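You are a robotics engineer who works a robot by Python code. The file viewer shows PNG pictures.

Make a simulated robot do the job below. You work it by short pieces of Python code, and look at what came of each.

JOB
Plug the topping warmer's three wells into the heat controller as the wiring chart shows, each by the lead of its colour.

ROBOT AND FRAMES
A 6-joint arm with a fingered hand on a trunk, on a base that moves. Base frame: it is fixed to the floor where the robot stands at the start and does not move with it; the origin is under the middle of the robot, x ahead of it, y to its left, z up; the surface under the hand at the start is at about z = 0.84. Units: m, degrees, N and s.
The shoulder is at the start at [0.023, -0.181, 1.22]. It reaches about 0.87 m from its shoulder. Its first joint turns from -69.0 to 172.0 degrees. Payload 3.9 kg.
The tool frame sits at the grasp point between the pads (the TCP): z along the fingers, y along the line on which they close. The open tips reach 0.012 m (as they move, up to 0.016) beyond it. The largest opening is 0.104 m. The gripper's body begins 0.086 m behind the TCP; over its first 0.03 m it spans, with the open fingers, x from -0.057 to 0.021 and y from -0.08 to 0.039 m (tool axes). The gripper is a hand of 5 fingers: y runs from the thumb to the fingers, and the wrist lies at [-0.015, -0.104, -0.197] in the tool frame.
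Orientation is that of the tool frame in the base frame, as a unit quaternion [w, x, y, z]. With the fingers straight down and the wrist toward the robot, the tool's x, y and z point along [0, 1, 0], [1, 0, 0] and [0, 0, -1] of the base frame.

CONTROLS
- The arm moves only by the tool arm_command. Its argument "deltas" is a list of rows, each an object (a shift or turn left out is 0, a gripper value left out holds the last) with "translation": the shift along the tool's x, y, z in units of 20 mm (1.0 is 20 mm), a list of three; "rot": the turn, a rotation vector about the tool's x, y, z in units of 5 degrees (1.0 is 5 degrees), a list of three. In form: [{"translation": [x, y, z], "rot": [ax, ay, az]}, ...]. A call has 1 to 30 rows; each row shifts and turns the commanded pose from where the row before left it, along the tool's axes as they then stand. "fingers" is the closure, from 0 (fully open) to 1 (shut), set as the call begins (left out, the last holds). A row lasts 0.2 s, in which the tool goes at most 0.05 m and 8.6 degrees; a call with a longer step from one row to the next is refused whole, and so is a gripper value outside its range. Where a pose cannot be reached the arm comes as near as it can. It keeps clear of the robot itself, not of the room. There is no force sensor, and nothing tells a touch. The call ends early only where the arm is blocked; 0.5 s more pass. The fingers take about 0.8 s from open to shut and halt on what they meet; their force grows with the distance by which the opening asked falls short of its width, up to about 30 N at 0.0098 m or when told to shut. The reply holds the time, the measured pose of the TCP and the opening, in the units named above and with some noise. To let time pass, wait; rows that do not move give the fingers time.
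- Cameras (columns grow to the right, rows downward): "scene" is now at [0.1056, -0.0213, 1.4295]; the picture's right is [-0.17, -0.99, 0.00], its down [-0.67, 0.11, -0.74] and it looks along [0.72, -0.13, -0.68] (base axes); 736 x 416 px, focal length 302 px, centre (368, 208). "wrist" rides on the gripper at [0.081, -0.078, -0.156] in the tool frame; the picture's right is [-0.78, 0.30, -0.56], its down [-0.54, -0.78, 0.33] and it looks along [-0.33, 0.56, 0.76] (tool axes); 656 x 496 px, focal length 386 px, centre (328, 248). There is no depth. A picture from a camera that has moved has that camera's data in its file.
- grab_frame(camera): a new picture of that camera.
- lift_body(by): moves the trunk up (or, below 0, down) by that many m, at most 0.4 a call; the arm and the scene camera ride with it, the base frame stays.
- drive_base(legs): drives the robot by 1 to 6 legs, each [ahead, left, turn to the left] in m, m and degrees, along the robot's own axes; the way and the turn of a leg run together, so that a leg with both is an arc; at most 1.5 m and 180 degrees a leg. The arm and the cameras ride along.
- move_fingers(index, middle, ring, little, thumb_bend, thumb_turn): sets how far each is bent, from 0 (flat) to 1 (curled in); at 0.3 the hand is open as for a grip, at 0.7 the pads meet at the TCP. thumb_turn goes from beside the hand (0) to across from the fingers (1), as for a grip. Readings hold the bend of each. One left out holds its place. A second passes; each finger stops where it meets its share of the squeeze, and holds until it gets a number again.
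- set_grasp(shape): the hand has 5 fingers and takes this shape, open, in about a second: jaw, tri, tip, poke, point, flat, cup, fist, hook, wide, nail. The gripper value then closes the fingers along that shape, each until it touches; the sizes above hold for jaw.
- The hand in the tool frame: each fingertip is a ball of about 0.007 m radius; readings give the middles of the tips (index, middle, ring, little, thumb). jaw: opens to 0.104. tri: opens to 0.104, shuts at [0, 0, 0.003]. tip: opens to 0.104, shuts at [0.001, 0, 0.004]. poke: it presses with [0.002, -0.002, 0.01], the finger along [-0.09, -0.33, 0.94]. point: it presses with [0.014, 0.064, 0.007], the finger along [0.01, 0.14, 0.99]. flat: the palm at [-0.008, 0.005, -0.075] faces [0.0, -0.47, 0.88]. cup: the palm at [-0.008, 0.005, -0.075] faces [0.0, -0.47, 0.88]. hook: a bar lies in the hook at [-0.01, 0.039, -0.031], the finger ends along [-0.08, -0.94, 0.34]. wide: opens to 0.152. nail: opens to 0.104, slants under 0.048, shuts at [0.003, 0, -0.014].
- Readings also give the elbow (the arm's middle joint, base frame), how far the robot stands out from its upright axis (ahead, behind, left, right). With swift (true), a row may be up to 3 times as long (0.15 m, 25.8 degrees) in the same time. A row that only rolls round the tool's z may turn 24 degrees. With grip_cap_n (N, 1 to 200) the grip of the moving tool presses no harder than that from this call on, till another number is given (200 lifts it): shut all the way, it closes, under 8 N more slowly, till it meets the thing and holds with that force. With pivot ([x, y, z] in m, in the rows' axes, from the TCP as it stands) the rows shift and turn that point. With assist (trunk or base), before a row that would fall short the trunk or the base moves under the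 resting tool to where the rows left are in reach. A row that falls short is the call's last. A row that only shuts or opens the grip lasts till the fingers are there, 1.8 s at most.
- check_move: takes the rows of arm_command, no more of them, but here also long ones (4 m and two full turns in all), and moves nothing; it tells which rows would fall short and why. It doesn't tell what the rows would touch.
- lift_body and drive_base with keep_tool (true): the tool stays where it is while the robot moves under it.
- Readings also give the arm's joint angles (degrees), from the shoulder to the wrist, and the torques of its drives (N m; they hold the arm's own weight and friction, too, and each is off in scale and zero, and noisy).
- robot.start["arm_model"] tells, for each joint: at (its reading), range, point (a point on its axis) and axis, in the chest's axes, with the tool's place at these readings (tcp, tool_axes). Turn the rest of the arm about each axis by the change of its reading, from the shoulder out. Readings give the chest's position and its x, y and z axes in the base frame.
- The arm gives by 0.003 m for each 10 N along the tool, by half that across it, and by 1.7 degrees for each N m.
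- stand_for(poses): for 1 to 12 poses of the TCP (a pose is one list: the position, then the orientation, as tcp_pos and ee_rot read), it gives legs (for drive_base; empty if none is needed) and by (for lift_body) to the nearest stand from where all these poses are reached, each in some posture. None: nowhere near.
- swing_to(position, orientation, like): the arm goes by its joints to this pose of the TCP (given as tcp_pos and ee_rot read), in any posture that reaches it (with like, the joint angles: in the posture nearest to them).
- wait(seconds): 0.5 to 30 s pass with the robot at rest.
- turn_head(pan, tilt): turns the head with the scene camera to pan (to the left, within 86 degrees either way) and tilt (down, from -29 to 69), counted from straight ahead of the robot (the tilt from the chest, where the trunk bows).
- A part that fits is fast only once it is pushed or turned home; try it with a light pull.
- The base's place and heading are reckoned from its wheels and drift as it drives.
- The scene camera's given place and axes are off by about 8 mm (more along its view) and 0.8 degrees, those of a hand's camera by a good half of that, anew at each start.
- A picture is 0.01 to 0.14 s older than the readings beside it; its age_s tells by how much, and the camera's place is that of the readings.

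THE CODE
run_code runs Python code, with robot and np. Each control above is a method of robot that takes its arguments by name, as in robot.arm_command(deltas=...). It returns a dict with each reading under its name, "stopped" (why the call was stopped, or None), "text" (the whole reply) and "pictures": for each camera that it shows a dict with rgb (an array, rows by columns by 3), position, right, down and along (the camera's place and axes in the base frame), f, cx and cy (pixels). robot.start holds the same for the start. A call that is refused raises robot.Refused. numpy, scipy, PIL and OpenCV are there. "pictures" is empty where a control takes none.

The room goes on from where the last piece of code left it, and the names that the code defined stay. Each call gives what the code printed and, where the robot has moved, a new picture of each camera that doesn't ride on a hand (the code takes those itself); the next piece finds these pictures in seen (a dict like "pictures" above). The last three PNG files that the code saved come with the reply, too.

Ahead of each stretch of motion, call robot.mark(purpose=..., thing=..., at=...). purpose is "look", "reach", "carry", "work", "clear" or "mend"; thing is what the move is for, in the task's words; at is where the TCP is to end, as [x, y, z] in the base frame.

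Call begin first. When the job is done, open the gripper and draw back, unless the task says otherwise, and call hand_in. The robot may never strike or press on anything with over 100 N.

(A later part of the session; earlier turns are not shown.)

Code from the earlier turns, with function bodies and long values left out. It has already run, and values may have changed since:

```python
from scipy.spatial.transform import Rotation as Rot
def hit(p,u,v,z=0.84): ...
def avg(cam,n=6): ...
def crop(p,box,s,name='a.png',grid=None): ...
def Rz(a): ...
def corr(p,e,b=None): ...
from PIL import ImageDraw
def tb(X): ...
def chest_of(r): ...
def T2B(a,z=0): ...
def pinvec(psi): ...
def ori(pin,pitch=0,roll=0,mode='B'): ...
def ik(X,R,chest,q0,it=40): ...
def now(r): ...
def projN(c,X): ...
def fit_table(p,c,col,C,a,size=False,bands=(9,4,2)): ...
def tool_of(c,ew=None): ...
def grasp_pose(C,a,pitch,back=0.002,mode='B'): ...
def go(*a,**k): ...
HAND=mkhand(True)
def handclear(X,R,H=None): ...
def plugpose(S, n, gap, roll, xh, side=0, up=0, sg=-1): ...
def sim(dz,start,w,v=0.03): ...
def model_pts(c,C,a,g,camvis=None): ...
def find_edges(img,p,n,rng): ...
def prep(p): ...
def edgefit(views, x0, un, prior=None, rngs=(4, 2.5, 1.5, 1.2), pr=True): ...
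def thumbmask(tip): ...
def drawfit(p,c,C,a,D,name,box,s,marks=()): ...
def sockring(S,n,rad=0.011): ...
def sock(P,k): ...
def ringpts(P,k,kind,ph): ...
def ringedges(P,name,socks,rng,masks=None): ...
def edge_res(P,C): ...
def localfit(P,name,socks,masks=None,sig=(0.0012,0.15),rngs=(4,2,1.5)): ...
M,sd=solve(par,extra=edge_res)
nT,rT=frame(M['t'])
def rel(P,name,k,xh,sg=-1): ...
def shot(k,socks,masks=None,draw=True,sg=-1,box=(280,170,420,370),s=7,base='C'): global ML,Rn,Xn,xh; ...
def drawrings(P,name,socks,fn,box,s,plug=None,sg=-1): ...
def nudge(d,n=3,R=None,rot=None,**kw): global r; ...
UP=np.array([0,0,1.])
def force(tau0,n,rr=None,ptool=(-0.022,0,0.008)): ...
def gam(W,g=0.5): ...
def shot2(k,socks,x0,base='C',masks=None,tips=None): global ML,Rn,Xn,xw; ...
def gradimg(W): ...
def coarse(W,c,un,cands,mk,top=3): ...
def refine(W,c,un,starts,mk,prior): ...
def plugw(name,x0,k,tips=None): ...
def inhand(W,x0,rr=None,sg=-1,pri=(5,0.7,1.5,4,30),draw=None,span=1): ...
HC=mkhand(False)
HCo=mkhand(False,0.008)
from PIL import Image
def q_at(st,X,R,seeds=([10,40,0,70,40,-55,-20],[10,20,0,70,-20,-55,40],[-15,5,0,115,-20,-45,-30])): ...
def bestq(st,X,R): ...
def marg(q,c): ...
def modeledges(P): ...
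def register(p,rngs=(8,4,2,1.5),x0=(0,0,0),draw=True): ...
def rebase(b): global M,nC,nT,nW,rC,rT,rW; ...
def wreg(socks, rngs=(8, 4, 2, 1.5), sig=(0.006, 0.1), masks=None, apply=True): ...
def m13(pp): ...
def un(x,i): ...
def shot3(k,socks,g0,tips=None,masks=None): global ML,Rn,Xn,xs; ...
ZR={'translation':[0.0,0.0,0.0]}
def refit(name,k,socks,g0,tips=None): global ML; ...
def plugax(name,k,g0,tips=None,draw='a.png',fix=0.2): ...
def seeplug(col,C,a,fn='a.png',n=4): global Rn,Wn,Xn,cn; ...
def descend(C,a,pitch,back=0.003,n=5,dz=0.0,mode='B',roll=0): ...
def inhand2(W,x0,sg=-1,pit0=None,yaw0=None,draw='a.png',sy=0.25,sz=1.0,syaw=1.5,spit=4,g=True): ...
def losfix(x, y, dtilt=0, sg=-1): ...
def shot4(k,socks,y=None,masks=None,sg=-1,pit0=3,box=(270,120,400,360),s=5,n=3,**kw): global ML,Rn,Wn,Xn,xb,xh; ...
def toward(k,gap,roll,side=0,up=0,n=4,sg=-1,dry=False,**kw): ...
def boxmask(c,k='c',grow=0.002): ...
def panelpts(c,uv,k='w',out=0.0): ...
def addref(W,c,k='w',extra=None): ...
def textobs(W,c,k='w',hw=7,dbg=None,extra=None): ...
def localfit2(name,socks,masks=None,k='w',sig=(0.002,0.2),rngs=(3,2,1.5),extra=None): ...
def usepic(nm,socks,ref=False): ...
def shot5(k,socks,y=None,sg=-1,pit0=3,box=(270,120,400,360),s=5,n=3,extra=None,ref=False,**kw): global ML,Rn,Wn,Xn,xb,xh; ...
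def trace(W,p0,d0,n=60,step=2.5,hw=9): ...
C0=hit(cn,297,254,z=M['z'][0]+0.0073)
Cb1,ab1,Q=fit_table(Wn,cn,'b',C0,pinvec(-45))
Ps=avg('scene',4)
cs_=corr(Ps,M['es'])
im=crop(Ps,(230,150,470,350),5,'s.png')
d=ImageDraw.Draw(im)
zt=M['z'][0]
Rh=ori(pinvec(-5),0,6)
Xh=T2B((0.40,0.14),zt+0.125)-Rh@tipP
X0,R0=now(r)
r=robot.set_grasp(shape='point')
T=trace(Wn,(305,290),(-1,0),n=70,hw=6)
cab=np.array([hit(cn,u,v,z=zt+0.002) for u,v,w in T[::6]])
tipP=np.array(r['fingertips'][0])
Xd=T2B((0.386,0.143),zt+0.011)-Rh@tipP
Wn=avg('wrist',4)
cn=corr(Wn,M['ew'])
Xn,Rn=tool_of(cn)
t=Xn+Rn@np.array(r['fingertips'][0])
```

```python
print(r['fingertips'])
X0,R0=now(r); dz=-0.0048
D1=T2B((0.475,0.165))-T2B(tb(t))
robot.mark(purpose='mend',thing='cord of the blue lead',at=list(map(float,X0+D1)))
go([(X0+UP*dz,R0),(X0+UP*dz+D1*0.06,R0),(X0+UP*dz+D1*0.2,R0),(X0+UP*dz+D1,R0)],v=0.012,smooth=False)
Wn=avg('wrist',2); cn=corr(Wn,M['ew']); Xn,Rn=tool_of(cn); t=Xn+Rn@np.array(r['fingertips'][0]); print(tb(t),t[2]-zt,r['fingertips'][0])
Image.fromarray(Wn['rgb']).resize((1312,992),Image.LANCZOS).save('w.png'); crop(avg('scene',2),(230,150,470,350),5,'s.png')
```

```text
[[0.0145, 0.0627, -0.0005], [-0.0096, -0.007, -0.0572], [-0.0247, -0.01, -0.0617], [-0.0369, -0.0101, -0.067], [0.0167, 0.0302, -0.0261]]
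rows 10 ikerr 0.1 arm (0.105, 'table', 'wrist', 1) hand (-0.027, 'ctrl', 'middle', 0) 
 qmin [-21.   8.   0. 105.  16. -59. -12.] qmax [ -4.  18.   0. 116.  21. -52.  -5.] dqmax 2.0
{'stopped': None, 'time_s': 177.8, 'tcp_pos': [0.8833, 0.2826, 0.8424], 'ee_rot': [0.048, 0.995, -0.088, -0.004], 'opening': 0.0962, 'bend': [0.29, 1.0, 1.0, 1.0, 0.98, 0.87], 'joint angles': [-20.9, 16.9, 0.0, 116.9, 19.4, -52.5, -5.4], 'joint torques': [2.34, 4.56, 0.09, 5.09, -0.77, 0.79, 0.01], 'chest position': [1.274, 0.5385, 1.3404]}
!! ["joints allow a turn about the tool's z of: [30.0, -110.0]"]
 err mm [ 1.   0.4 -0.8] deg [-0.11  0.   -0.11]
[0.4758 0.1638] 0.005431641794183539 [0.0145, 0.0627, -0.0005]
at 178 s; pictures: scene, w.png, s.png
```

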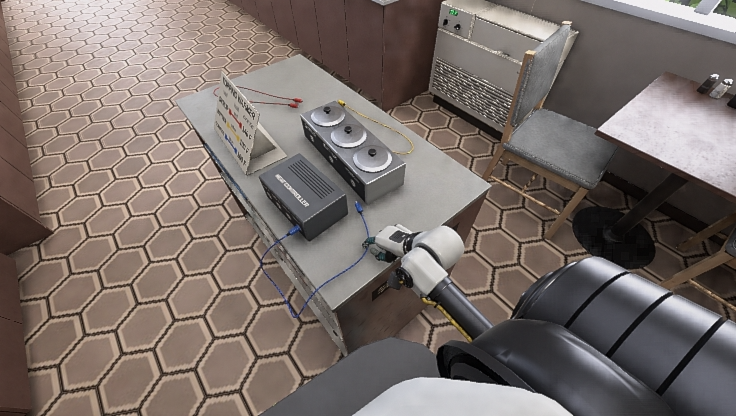

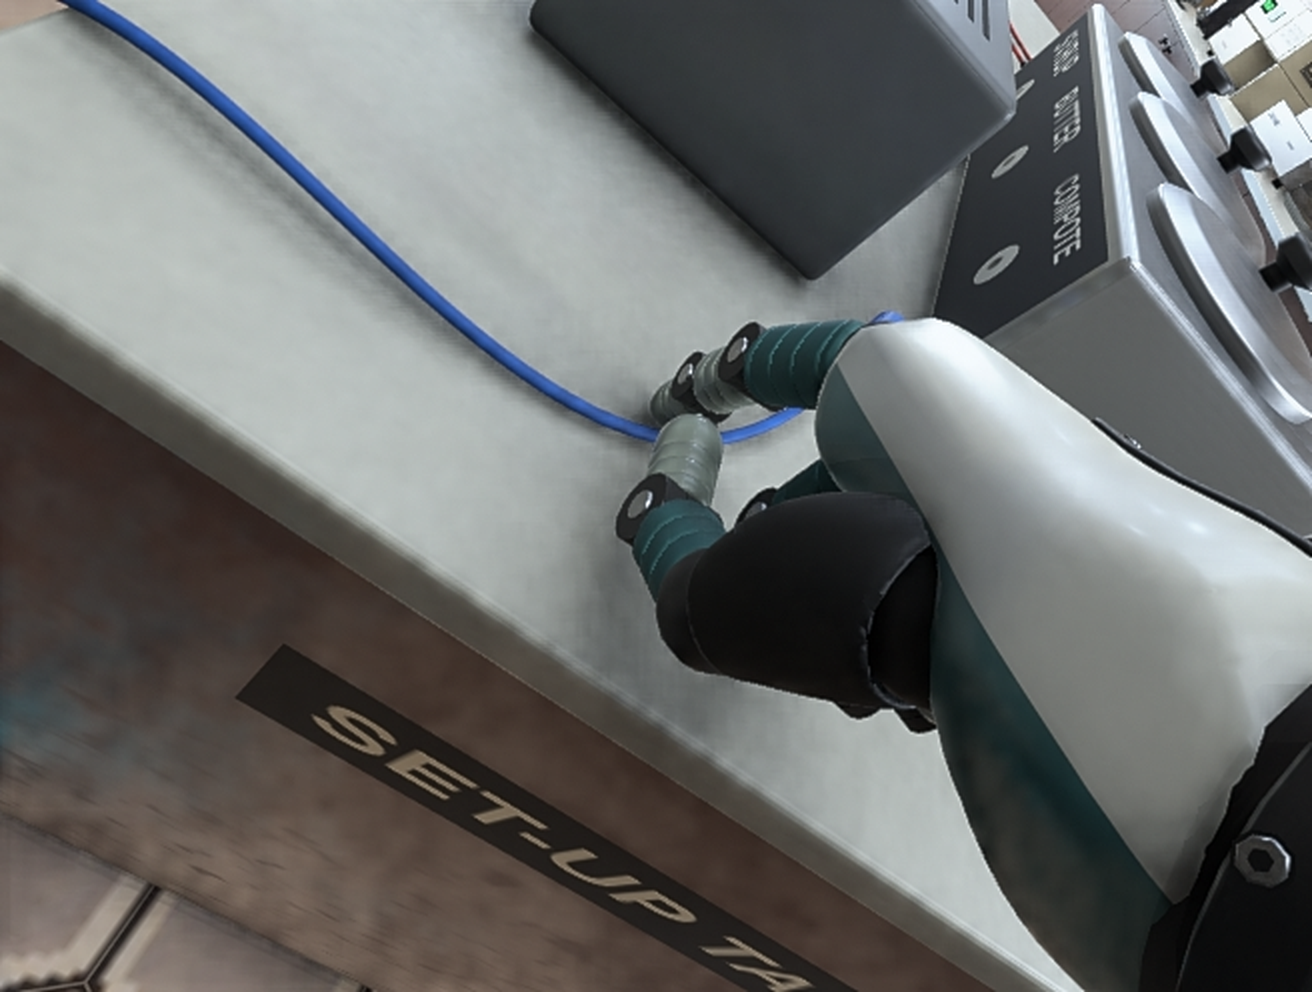

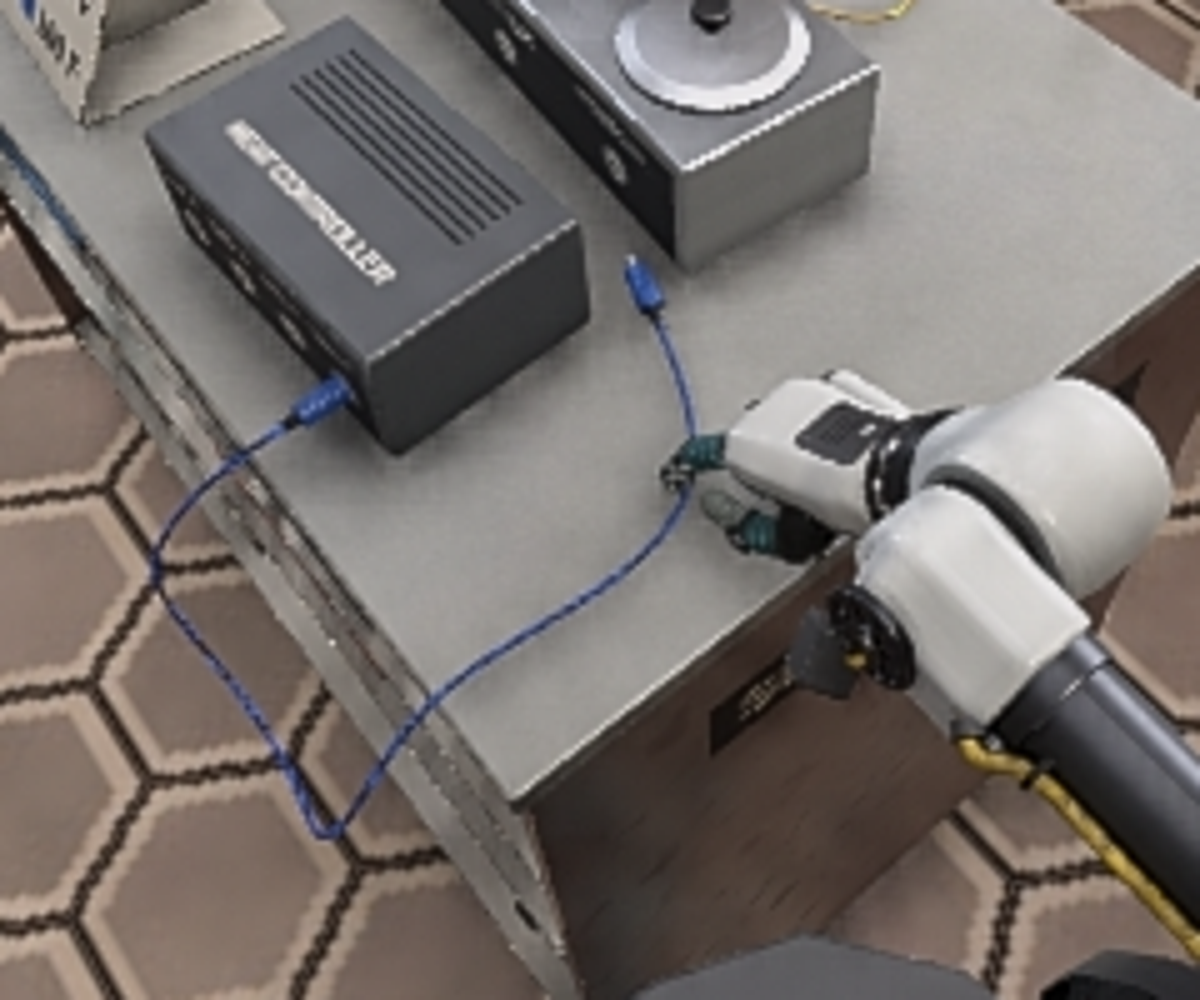

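```python
ch_=chest_of(r)
for rd,psi in(((0.435,0.215),-72),((0.445,0.225),-80),((0.44,0.20),-65),((0.45,0.22),-90),((0.44,0.19),-55)):
    X,R=grasp_pose(T2B(rd,zt+0.0073),pinvec(psi),4,0.003); q,e,pts=ik(X,R,ch_,[-10,30,0,100,20,-50,50],100)
    print(rd,psi,q.round(),round(e,1),{k:v for k,v in handclear(X,R,HCo).items() if v[1]<25 and v[0]!='table'})
```

```text
(0.435, 0.215) -72 [ 18.  23.   0.  82.  58. -90. -80.] 0.0 {'little': ('ctrl', 24)}
(0.445, 0.225) -80 [ 19.  24.   0.  79.  60. -95. -88.] 0.0 {}
(0.44, 0.2) -65 [ 13.  22.   0.  88.  56. -86. -71.] 0.0 {}
(0.45, 0.22) -90 [  22.   23.    0.   75.   59. -101.  -97.] 0.0 {}
(0.44, 0.19) -55 [  9.  21.   0.  94.  51. -81. -61.] 0.0 {}
at 178 s; pictures: none, as the robot has not moved
```

```python
X0,R0=now(r); D1=T2B((0.543,0.172))-T2B(tb(t))
go([(X0+D1+UP*0.0008,R0)],v=0.013)
X0,R0=now(r)
go([(X0-rT*0.003+UP*0.008,R0),(X0-rT*0.02-nT*0.01+UP*0.05,ori(pinvec(-20),2,3))],v=0.02)
Ps=avg('scene',4); cs_=corr(Ps,M['es']); crop(Ps,(230,150,470,350),5,'s.png')
Wn=avg('wrist',2); Image.fromarray(Wn['rgb']).resize((1312,992),Image.LANCZOS).save('w.png')
```

```text
rows 8 ikerr 0.1 arm (0.118, 'table', 'wrist', 0) hand (-0.012, 'table', 'thumb', 0) 
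 qmin [-35.  18.   0. 117.  19. -52.  -5.] qmax [-21.  27.   0. 123.  20. -42.   3.] dqmax 2.0
{'stopped': None, 'time_s': 179.8, 'tcp_pos': [0.895, 0.3492, 0.8421], 'ee_rot': [0.048, 0.995, -0.088, -0.004], 'opening': 0.0962, 'bend': [0.29, 1.0, 1.0, 1.0, 0.98, 0.87], 'joint angles': [-35.1, 25.0, 0.0, 123.0, 18.7, -43.0, 2.1], 'joint torques': [0.01, 4.89, 0.21, 4.81, -0.94, 0.84, 0.03], 'chest position': [1.2734, 0.5407, 1.341]}
!! ["joints allow a turn about the tool's z of: [40.0, -120.0]"]
 err mm [ 2.2 -0.4 -1.1] deg [-0. -0. -0.]
rows 3 ikerr 0.0 arm (0.155, 'table', 'wrist', 0) hand (0.022, 'table', 'index', 0) 
 qmin [-35.  25.   0. 122.  19. -48.  -3.] qmax [-32.  42.   0. 128.  35. -43.   2.] dqmax 7.0
{'stopped': None, 'time_s': 181.2, 'tcp_pos': [0.8785, 0.3337, 0.8919], 'ee_rot': [0.028, 0.999, 0.043, -0.015], 'opening': 0.0962, 'bend': [0.29, 1.0, 1.0, 1.0, 0.98, 0.87], 'joint angles': [-33.1, 42.9, 0.0, 128.6, 34.2, -47.4, -2.2], 'joint torques': [1.16, 7.48, 0.15, 3.99, -0.8, 0.84, 0.0], 'chest position': [1.2722, 0.5379, 1.3419]}
!! ["joints allow a turn about the tool's z of: [60.0, -90.0]"]
 err mm [-1.6  1.2 -0.2] deg [-0.12 -0.15  0.06]
at 182 s; pictures: scene, s.png, w.png
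```

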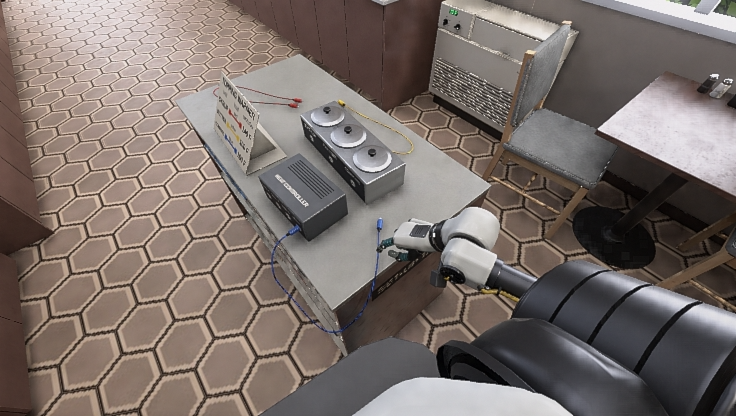

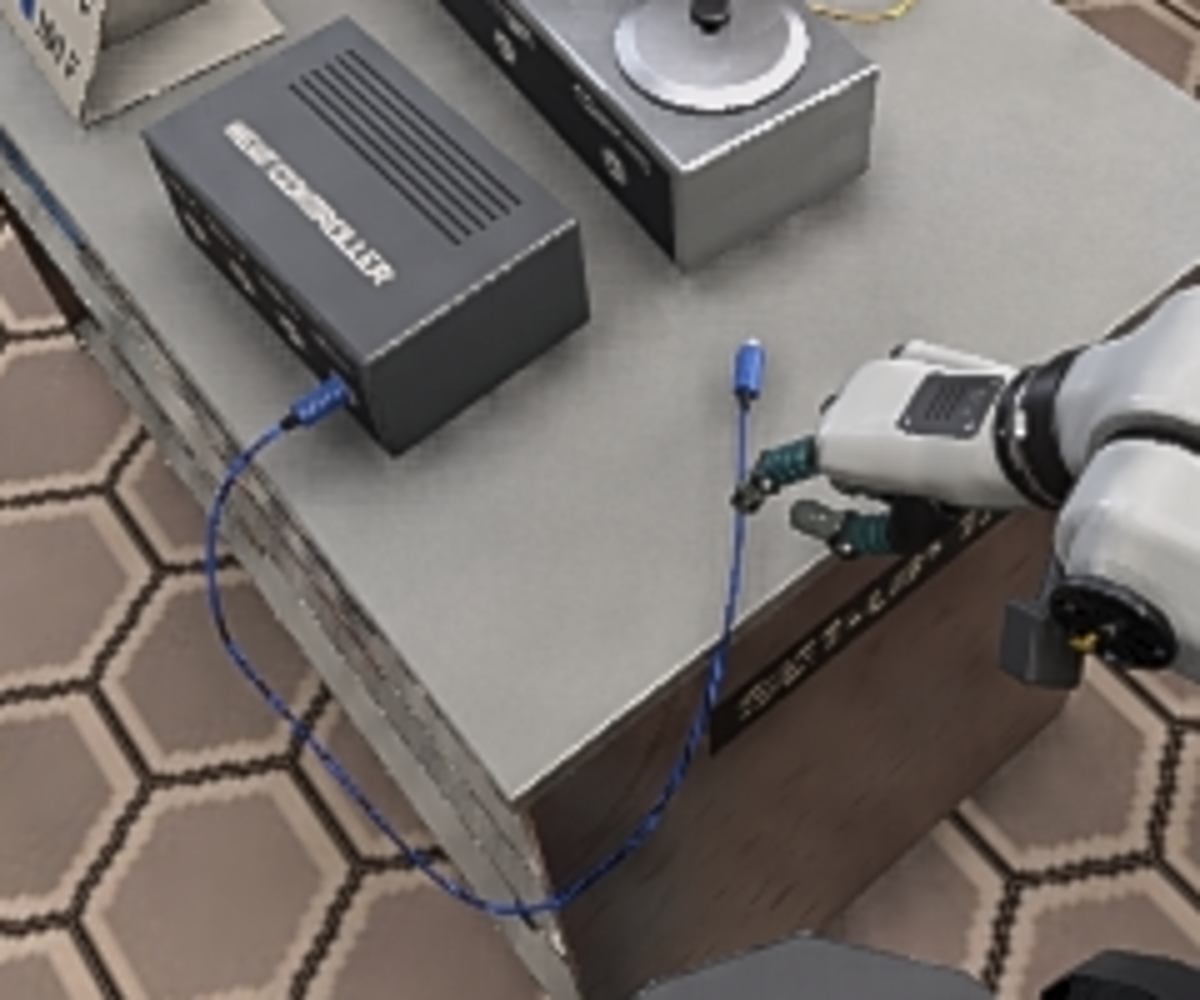

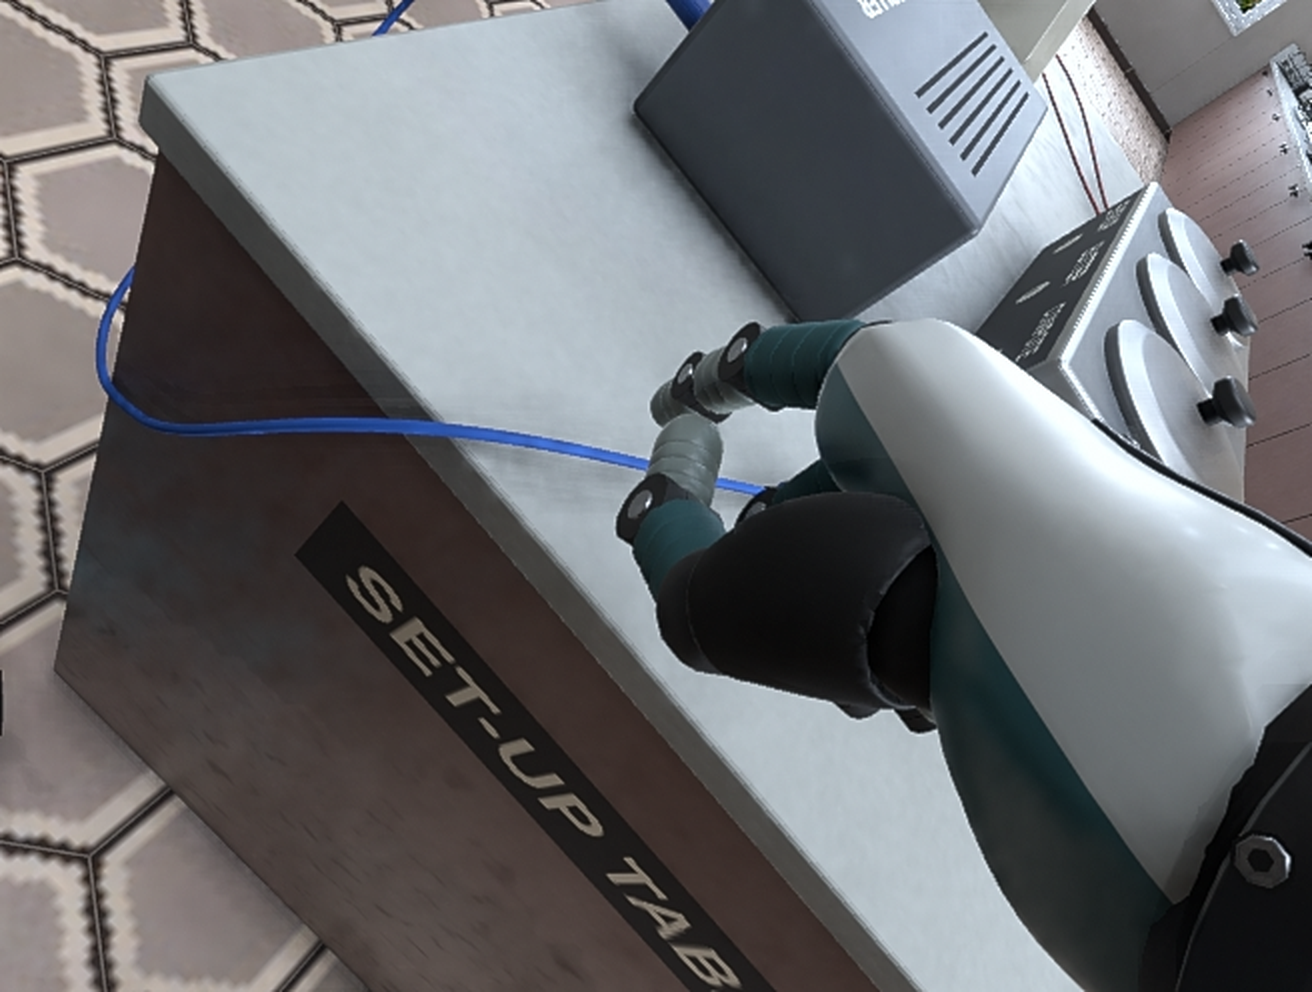

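```python
C0=hit(cs_,230+748/5,150+370/5,z=zt+0.0073); Cb1,ab1,Q=fit_table(Ps,cs_,'b',C0,pinvec(-55),bands=(4,2,1.5)); print(tb(Cb1))
pa=hit(cs_,230+745/5,150+410/5,z=zt+0.004); pb=hit(cs_,230+741/5,150+520/5,z=zt+0.003); a_=(pa-pb)*[1,1,0]; a_/=np.linalg.norm(a_); print(np.degrees(np.arctan2(a_@rT,-a_@nT)))
ab1=(ab1+a_)/np.linalg.norm(ab1+a_)
Xp,Rp=grasp_pose(Cb1,ab1,4,0.003)
robot.mark(purpose='mend',thing='free plug of the blue lead',at=list(map(float,Xp)))
r=robot.set_grasp(shape='tip')
go([(Xp+UP*0.03,Rp)],v=0.03,w=7.5,fingers=0.73)
Cb1,ab1=seeplug('b',Cb1,ab1,n=3); print(tb(Cb1),r['fingertips'])
```

```text
plug [0.8053 0.2138 0.8495] psi -43.2 L 0.0276 R 0.0073 med 0.24 57
[0.4501 0.2433]
-47.90749081017903
rows 7 ikerr 0.1 arm (0.12, 'warmer', 'wrist', 7) hand (-0.006, 'ctrl', 'ring', 7) 
 qmin [-33.  31.   0.  98.  35. -75. -50.] qmax [  6.  43.   0. 128.  56. -46.  -2.] dqmax 9.0
{'stopped': None, 'time_s': 184.9, 'tcp_pos': [0.806, 0.2146, 0.8829], 'ee_rot': [0.008, 0.964, 0.264, -0.033], 'opening': 0.0287, 'bend': [0.59, 0.93, 0.95, 0.96, 0.6, 1.0], 'joint angles': [6.2, 30.2, 0.0, 98.8, 55.7, -76.1, -49.3], 'joint torques': [8.77, 8.63, 0.26, 4.59, -0.23, 0.47, 0.04], 'chest position': [1.2722, 0.5372, 1.3427]}
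!! ["joints allow a turn about the tool's z of: [180.0, -60.0]"]
 err mm [-2.1 -0.9 -0.1] deg [ 0.15 -0.04  0.13]
plug [0.8089 0.2132 0.8495] psi -43.5 L 0.0276 R 0.0073 med 0.23 214
in tool [ 2.6  1.3 32.5] [-0.997 -0.034  0.069]
[0.4505 0.2397] [[0.0004, 0.022, 0.0037], [-0.0088, -0.003, -0.0465], [-0.0243, -0.0073, -0.0552], [-0.0373, -0.0078, -0.061], [-0.0004, -0.0224, 0.0029]]
at 185 s; pictures: scene, a.png
```

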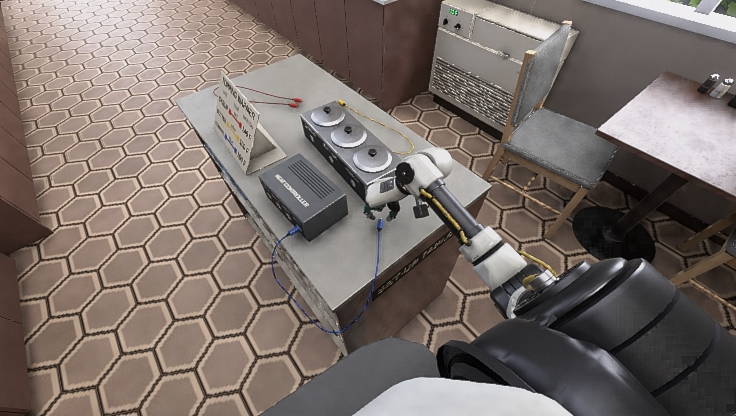

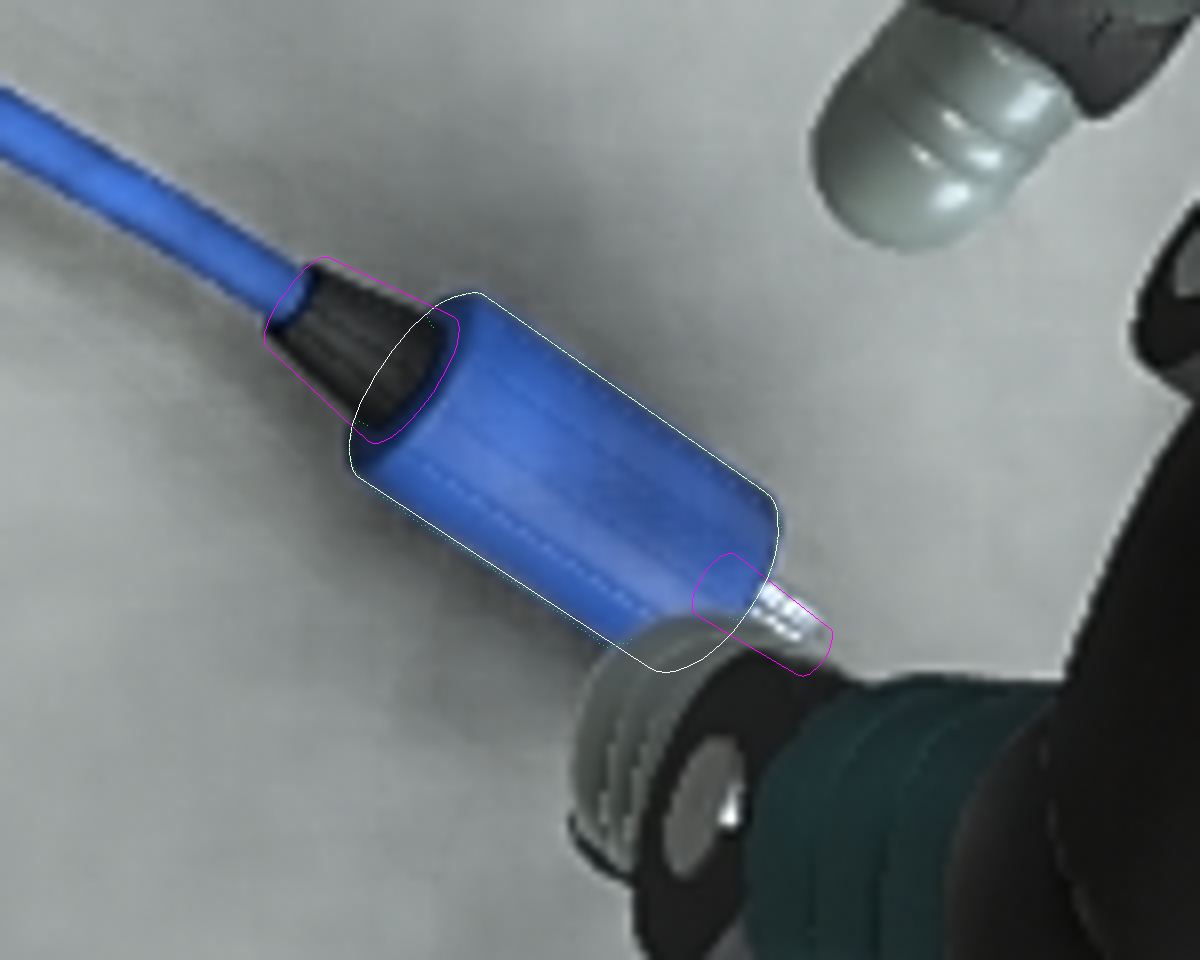

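```python
def descend(C,a,pitch,back=0.003,n=5,dz=0.0,mode='B',roll=0,**kw):
    Rp=ori(a,pitch,roll,mode); d=C-a*back+UP*dz-Rp@np.array([0.0005,0.0,0.0035])-Xn; rv=np.degrees(Rot.from_matrix(Rp@Rn.T).as_rotvec()); print('move',(d*1000).round(1),rv.round(1))
    nudge(d,n,rot=rv,**kw)
descend(Cb1,ab1,4,back=0.003,dz=-0.0008,roll=3,fingers=0.77)
Cb1,ab1=seeplug('b',Cb1,ab1); Wpre=Wn; cpre=cn; print(r['tcp_pos'])
```

```text
move [  3.3   0.6 -29.9] [-2.7 -1.4 -2. ]
186.3 None 0.024 [8.0, 7.25, 0.24, 4.06, -0.31, 0.41, 0.01] [-0.0005, 0.0194, 0.0036] [0.0008, -0.0202, 0.0026] []
plug [0.809  0.2117 0.8495] psi -43.2 L 0.0276 R 0.0073 med 0.29 263
in tool [-2.4 -2.1  4.3] [-0.997 -0.006  0.071]
[0.8113, 0.2122, 0.8535]
at 186 s; pictures: scene, a.png
```

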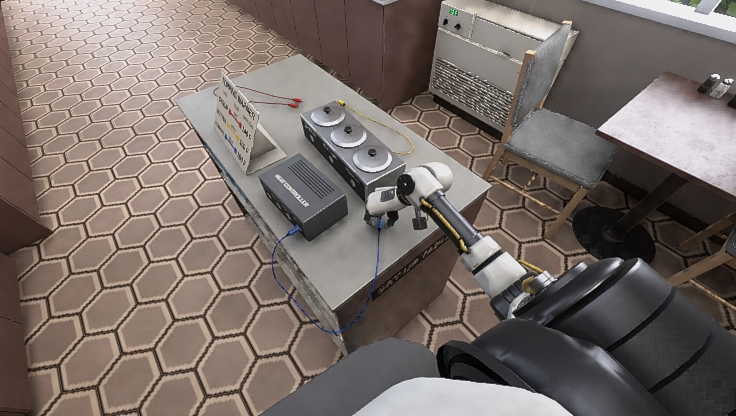

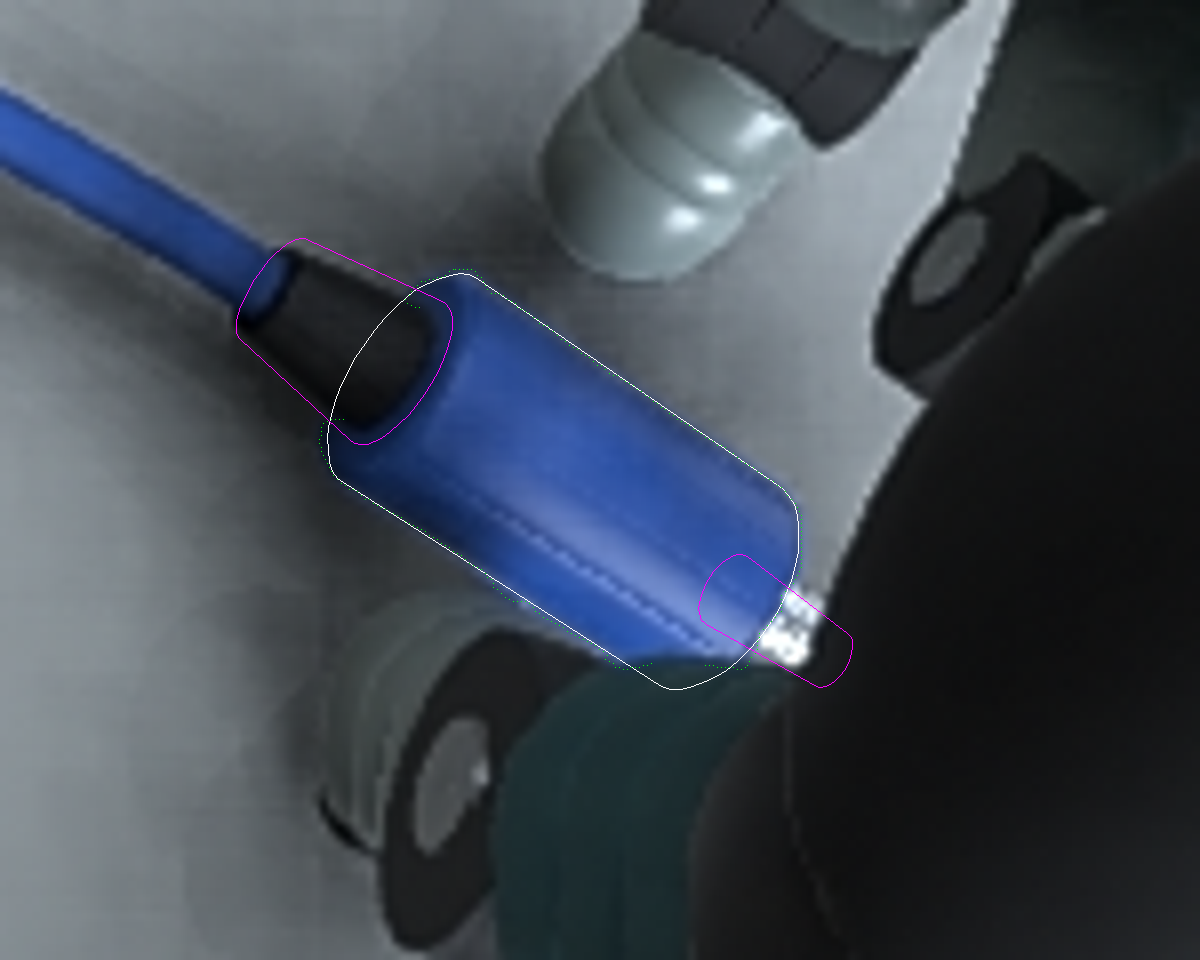

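```python
nudge(Rn@np.array([0,-0.0016,0])-UP*0.0006,1); print(r['tcp_pos'])
r=robot.arm_command(deltas=[ZR],fingers=1.0); print(r['time_s'],r['opening'],r['bend'],r['fingertips'][0],r['fingertips'][4])
Wn=avg('wrist',2); xh=inhand2(Wn,[-2.5,0,3.8,0,4],pit0=4,draw='b.png')
Sw2,nw,rtw=sock(M,'ws2')
robot.mark(purpose='carry',thing='blue lead plug to COMPOTE',at=list(map(float,Sw2+nw*0.03)))
nudge(UP*0.05-nT*0.01+rT*0.012,5,fingers=1.0); print(r['bend'])
Wn=avg('wrist',2); xh=inhand2(Wn,xh,pit0=3)
```

```text
187.4 None 0.0241 [6.9, 8.46, 0.14, 4.05, -0.27, 0.44, 0.03] [-0.0005, 0.0194, 0.0036] [-0.0006, -0.0189, 0.002] []
[0.8099, 0.2141, 0.8534]
188.9 0.008 [0.68, 0.97, 0.99, 1.0, 0.65, 1.0] [0.0002, 0.0102, 0.0037] [0.0004, -0.0125, 0.002]
in hand [-2.66 -0.88  4.79  0.32  0.9   0.09] score 0.70 tip [-26.   -0.7   5.2] pinch mid [ 0.3 -1.1  2.8] yaw0 -1.8
190.6 None 0.0075 [7.62, 9.72, 0.2, 3.94, -0.25, 0.53, 0.06] [0.0002, 0.0102, 0.0037] [-0.0018, -0.0116, 0.0016] []
[0.68, 1.0, 1.0, 1.0, 0.65, 1.0]
in hand [-3.14 -0.24  6.01  3.98  0.7  -0.03] score 0.72 tip [-26.4   1.4   6.3] pinch mid [-0.8 -0.7  2.7] yaw0 3.9
at 191 s; pictures: scene, b.png, a.png
```

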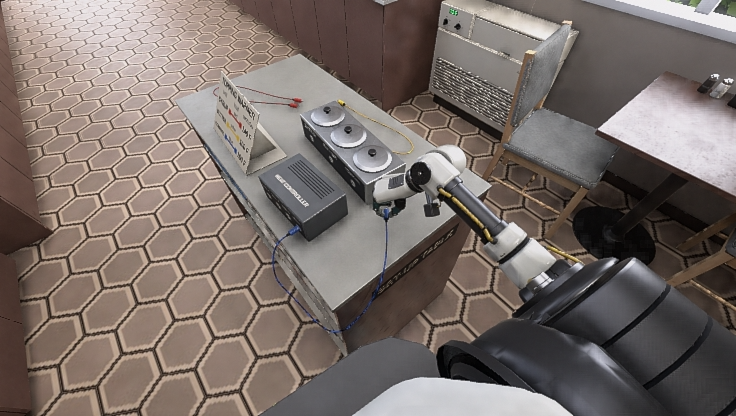

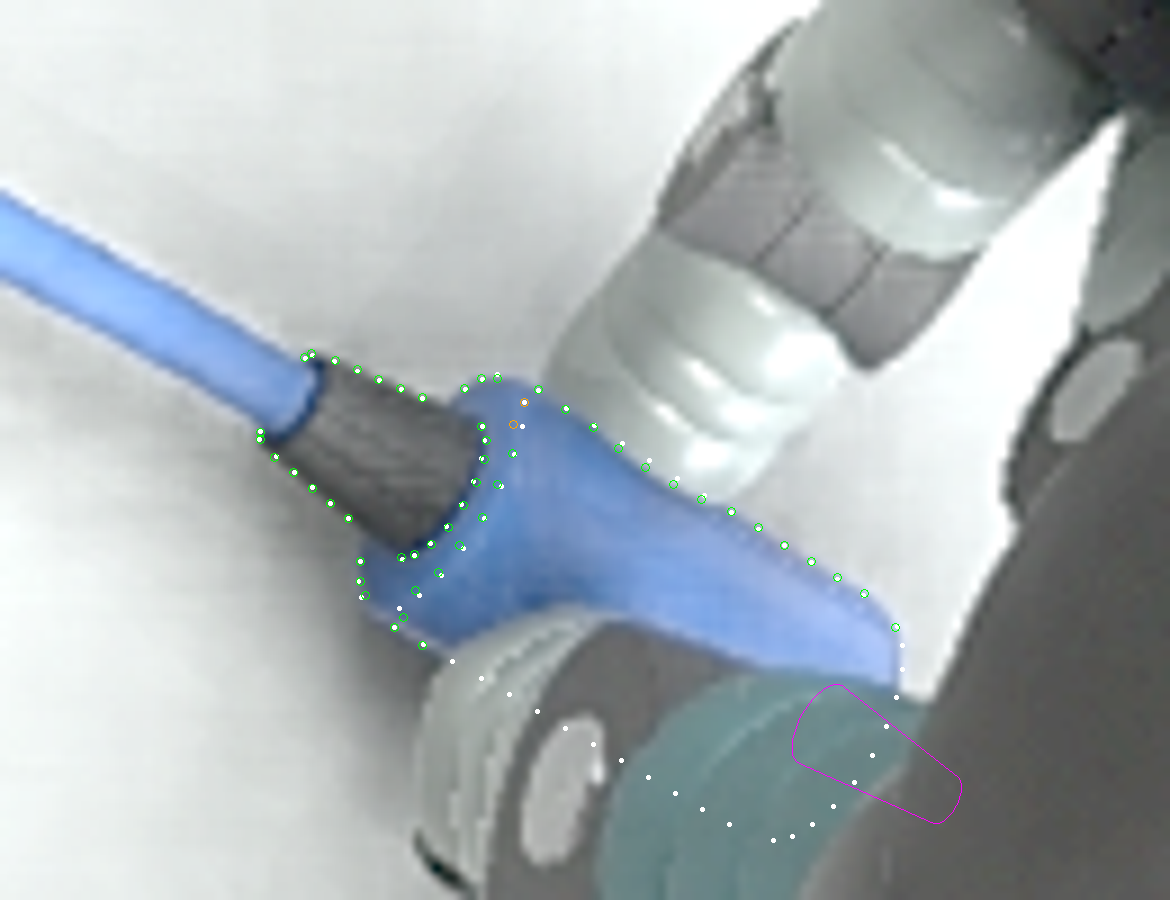

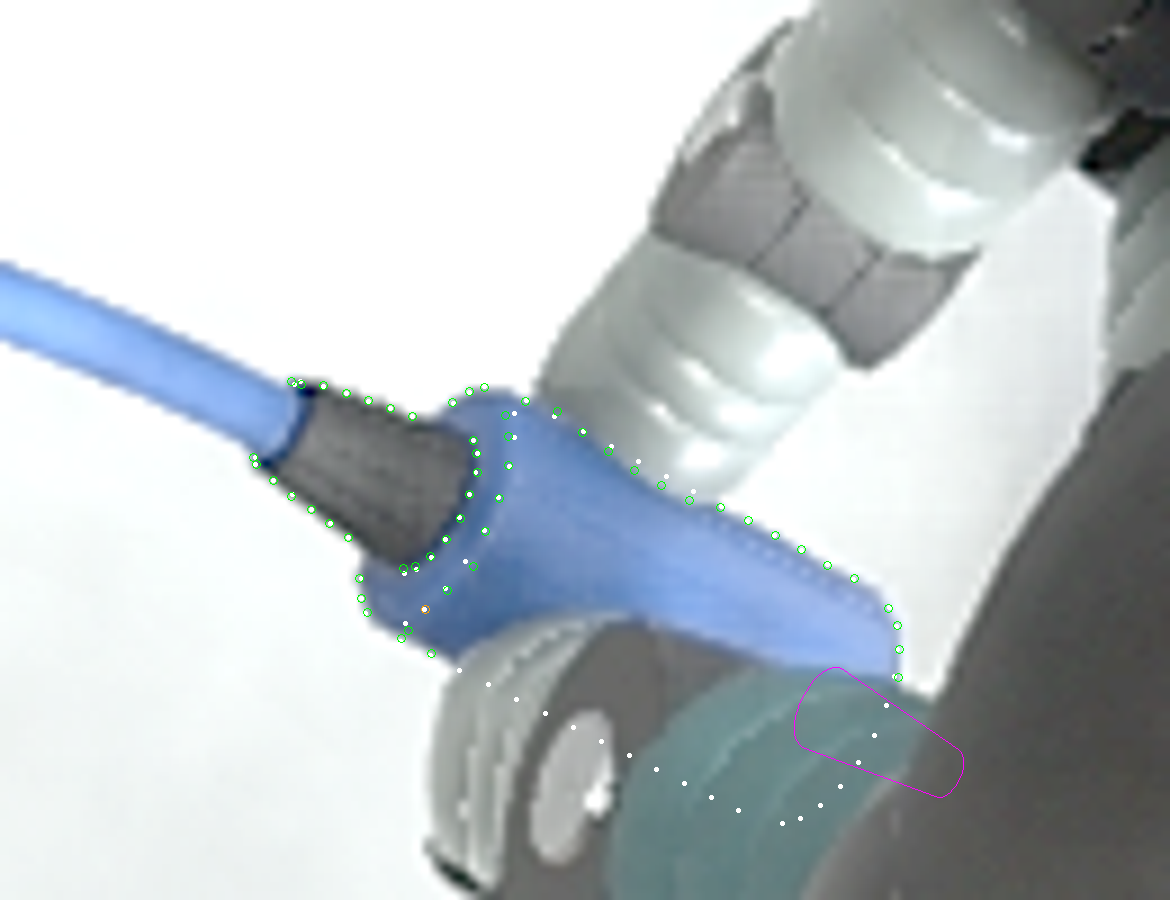

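```python
xb=losfix(xh,-0.5,1.5); xb[3]=2.0
Xt,Rt=plugpose(Sw2,nw,0.004,27,xb,side=0.004,up=0.085)
X1,R1=plugpose(Sw2,Rz(18)@nw,0.008,12,xb,side=0.11,up=0.085)
print(tb(X1),tb(Xt),handclear(Xt,Rt,HC))
HANDflat=HAND; HAND=HC
wps=[(X1,R1),(Xt,Rt)]
go(wps,v=0.025,w=6,dry=True)
for up in(0.085,0.06,0.04,0.02,0):
    X,R=plugpose(Sw2,nw,0.0035,28,xb,up=up); print(up,{k:v for k,v in handclear(X,R,HANDflat).items() if v[1]<12},ik(X,R,chest_of(r),[0,20,0,100,10,-30,0],80)[0].round())
```

```text
[0.4191 0.2516] [0.3072 0.2281] {'camera': ('ctrl', 135), 'flange': ('warmer', 113), 'index': ('warmer', 42), 'little': ('lids', 60), 'middle': ('warmer', 65), 'palm': ('lids', 91), 'ring': ('warmer', 68), 'thumb': ('ctrl', 32)}
rows 13 ikerr 0.0 arm (0.118, 'warmer', 'wrist', 13) hand (0.024, 'warmer', 'thumb', 10) 
 qmin [ -2.   9.   0.  97.   7. -70. -45.] qmax [ 12.  41.   0. 114.  63. -44.   1.] dqmax 7.0
every row is in reach
0.085 {} [ 12.   9.   0.  96.   8. -43.   1.]
0.06 {} [ 11.   9.   0.  92.   8. -38.   0.]
0.04 {} [ 11.   8.   0.  89.   8. -35.  -0.]
0.02 {'thumb': ('ctrl', 7)} [ 11.   8.   0.  85.   8. -31.  -1.]
0 {'little': ('lids', 11), 'ring': ('warmer', 10), 'thumb': ('ctrl', 6)} [ 11.   8.   0.  82.   9. -28.  -2.]
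at 191 s; pictures: scene
```

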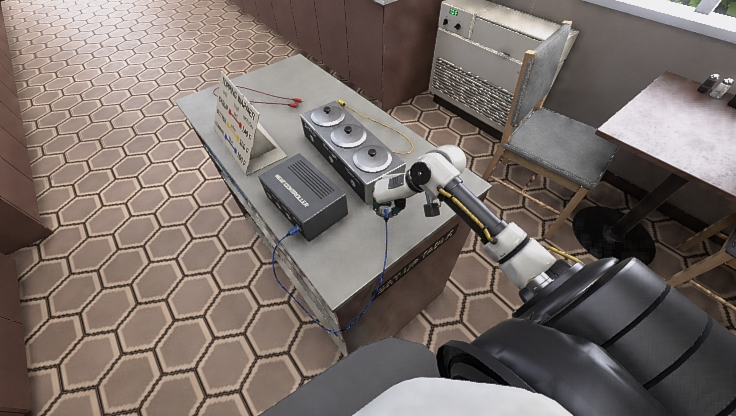

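```python
Xt,Rt=plugpose(Sw2,nw,0.004,27,xb,side=0.002,up=0.088)
X1,R1=plugpose(Sw2,Rz(14)@nw,0.014,12,xb,side=0.11,up=0.092)
go([(X1,R1),(Xt,Rt)],v=0.025,w=6); print(r['fingertips']); HAND=HANDflat
Wn=avg('wrist',2); xh=inhand2(Wn,xh,pit0=3); Image.fromarray(Wn['rgb']).resize((1312,992),Image.LANCZOS).save('w.png')
```

```text
rows 13 ikerr 0.0 arm (0.119, 'warmer', 'wrist', 13) hand (0.034, 'warmer', 'thumb', 10) 
 qmin [ -3.   9.   0.  97.   8. -70. -45.] qmax [ 12.  41.   0. 116.  63. -45.   1.] dqmax 8.0
{'stopped': None, 'time_s': 194.6, 'tcp_pos': [0.783, 0.0706, 0.972], 'ee_rot': [0.227, 0.955, -0.182, -0.051], 'opening': 0.0086, 'bend': [0.68, 0.99, 1.0, 1.0, 0.65, 1.0], 'joint angles': [11.9, 9.0, 0.0, 97.5, 7.1, -45.2, 1.2], 'joint torques': [9.86, 2.95, 0.24, 5.24, -0.83, 1.05, 0.03], 'chest position': [1.2736, 0.5369, 1.3414]}
!! ["joints allow a turn about the tool's z of: [170.0, -170.0]"]
 err mm [ 0.8  0.6 -1.4] deg [ 0.05 -0.09  0.29]
[[0.0025, 0.0102, 0.0041], [-0.0085, -0.0026, -0.0561], [-0.0254, -0.0051, -0.0637], [-0.0358, -0.0062, -0.0686], [0.0009, -0.0125, 0.0032]]
in hand [-2.46 -0.63  8.44  2.35  3.04  0.18] score 0.70 tip [-25.7   0.3   9.7] pinch mid [ 1.7 -1.1  3.6] yaw0 2.8
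at 195 s; pictures: scene, a.png, w.png
```

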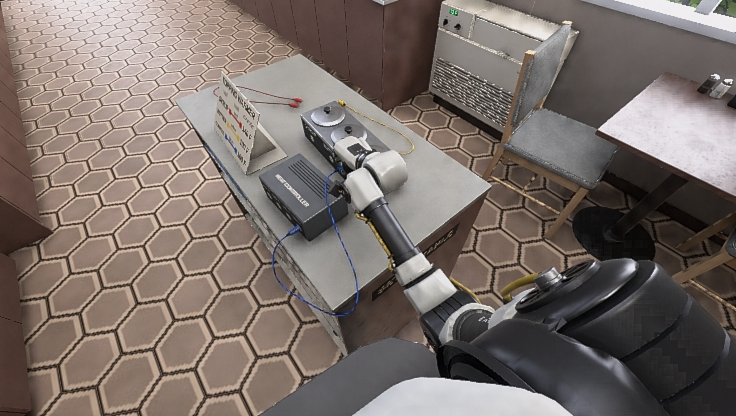

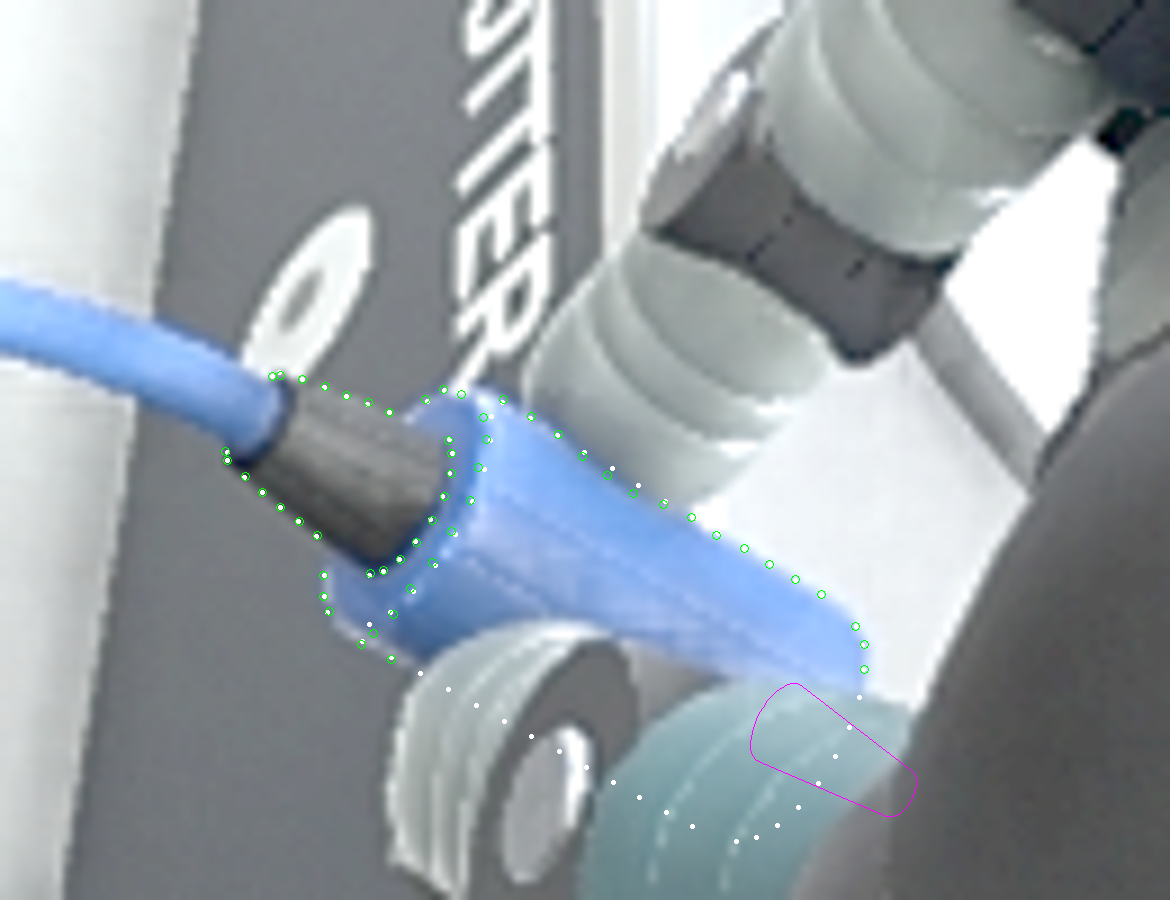

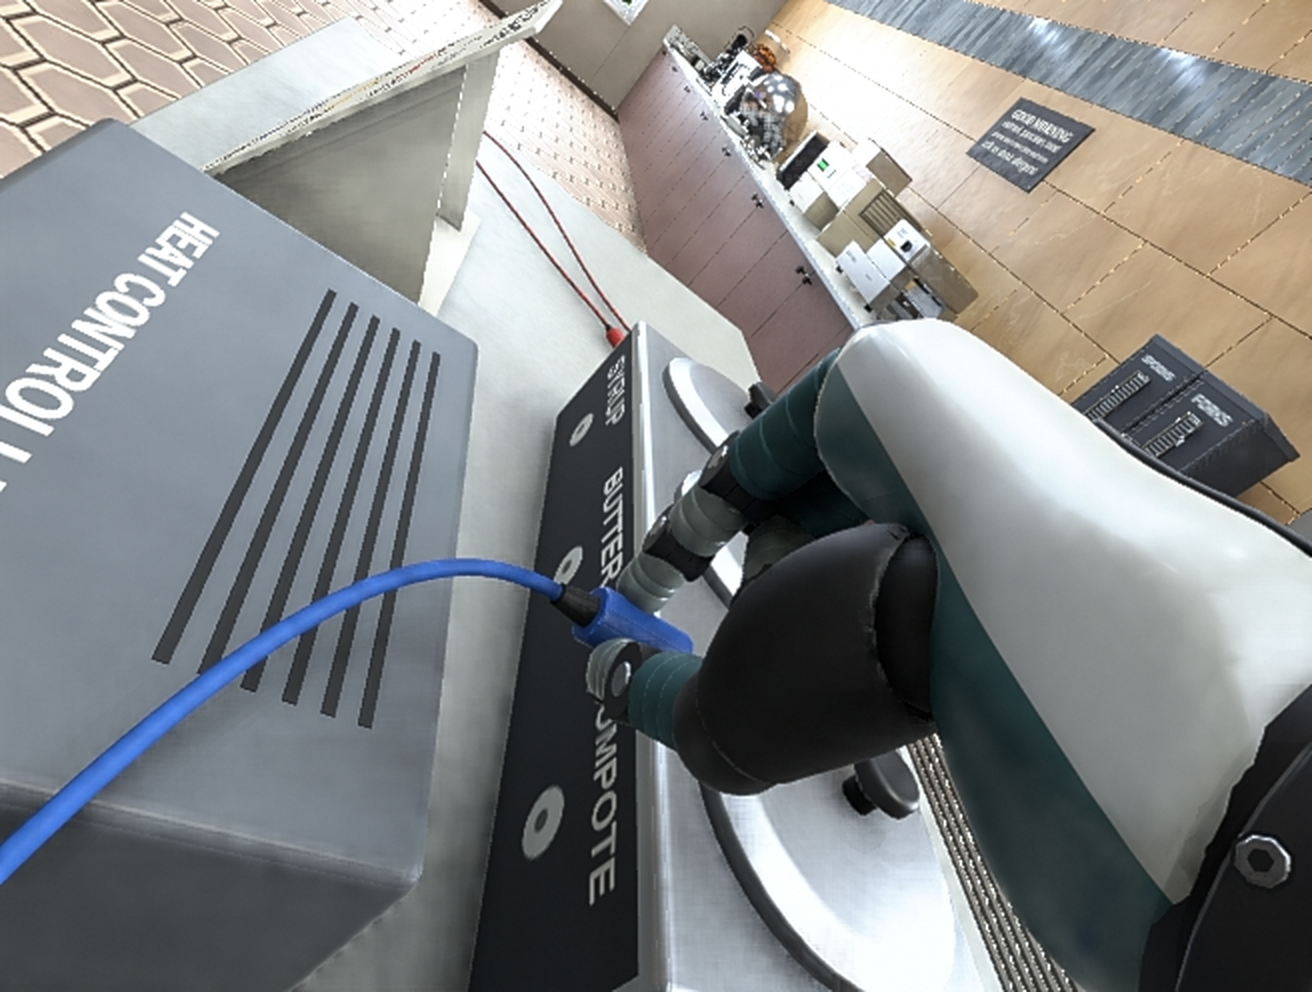

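```python
Wa=Wn
r=robot.arm_command(deltas=[ZR],fingers=1.0); print(r['time_s'],r['opening'],r['bend'],r['fingertips'][0],r['fingertips'][4])
Wn=avg('wrist',2); xh=inhand2(Wn,xh,pit0=3,sy=0.6)
```

```text
195.3 0.0092 [0.68, 0.97, 0.99, 1.0, 0.66, 1.0] [0.0009, 0.0091, 0.0041] [0.0009, -0.0125, 0.0032]
in hand [-1.2  -2.44  5.71 -0.22  2.87  0.07] score 0.67 tip [-24.5  -2.5   6.9] pinch mid [ 0.9 -1.7  3.6] yaw0 -1.3
at 196 s; pictures: scene, a.png
```

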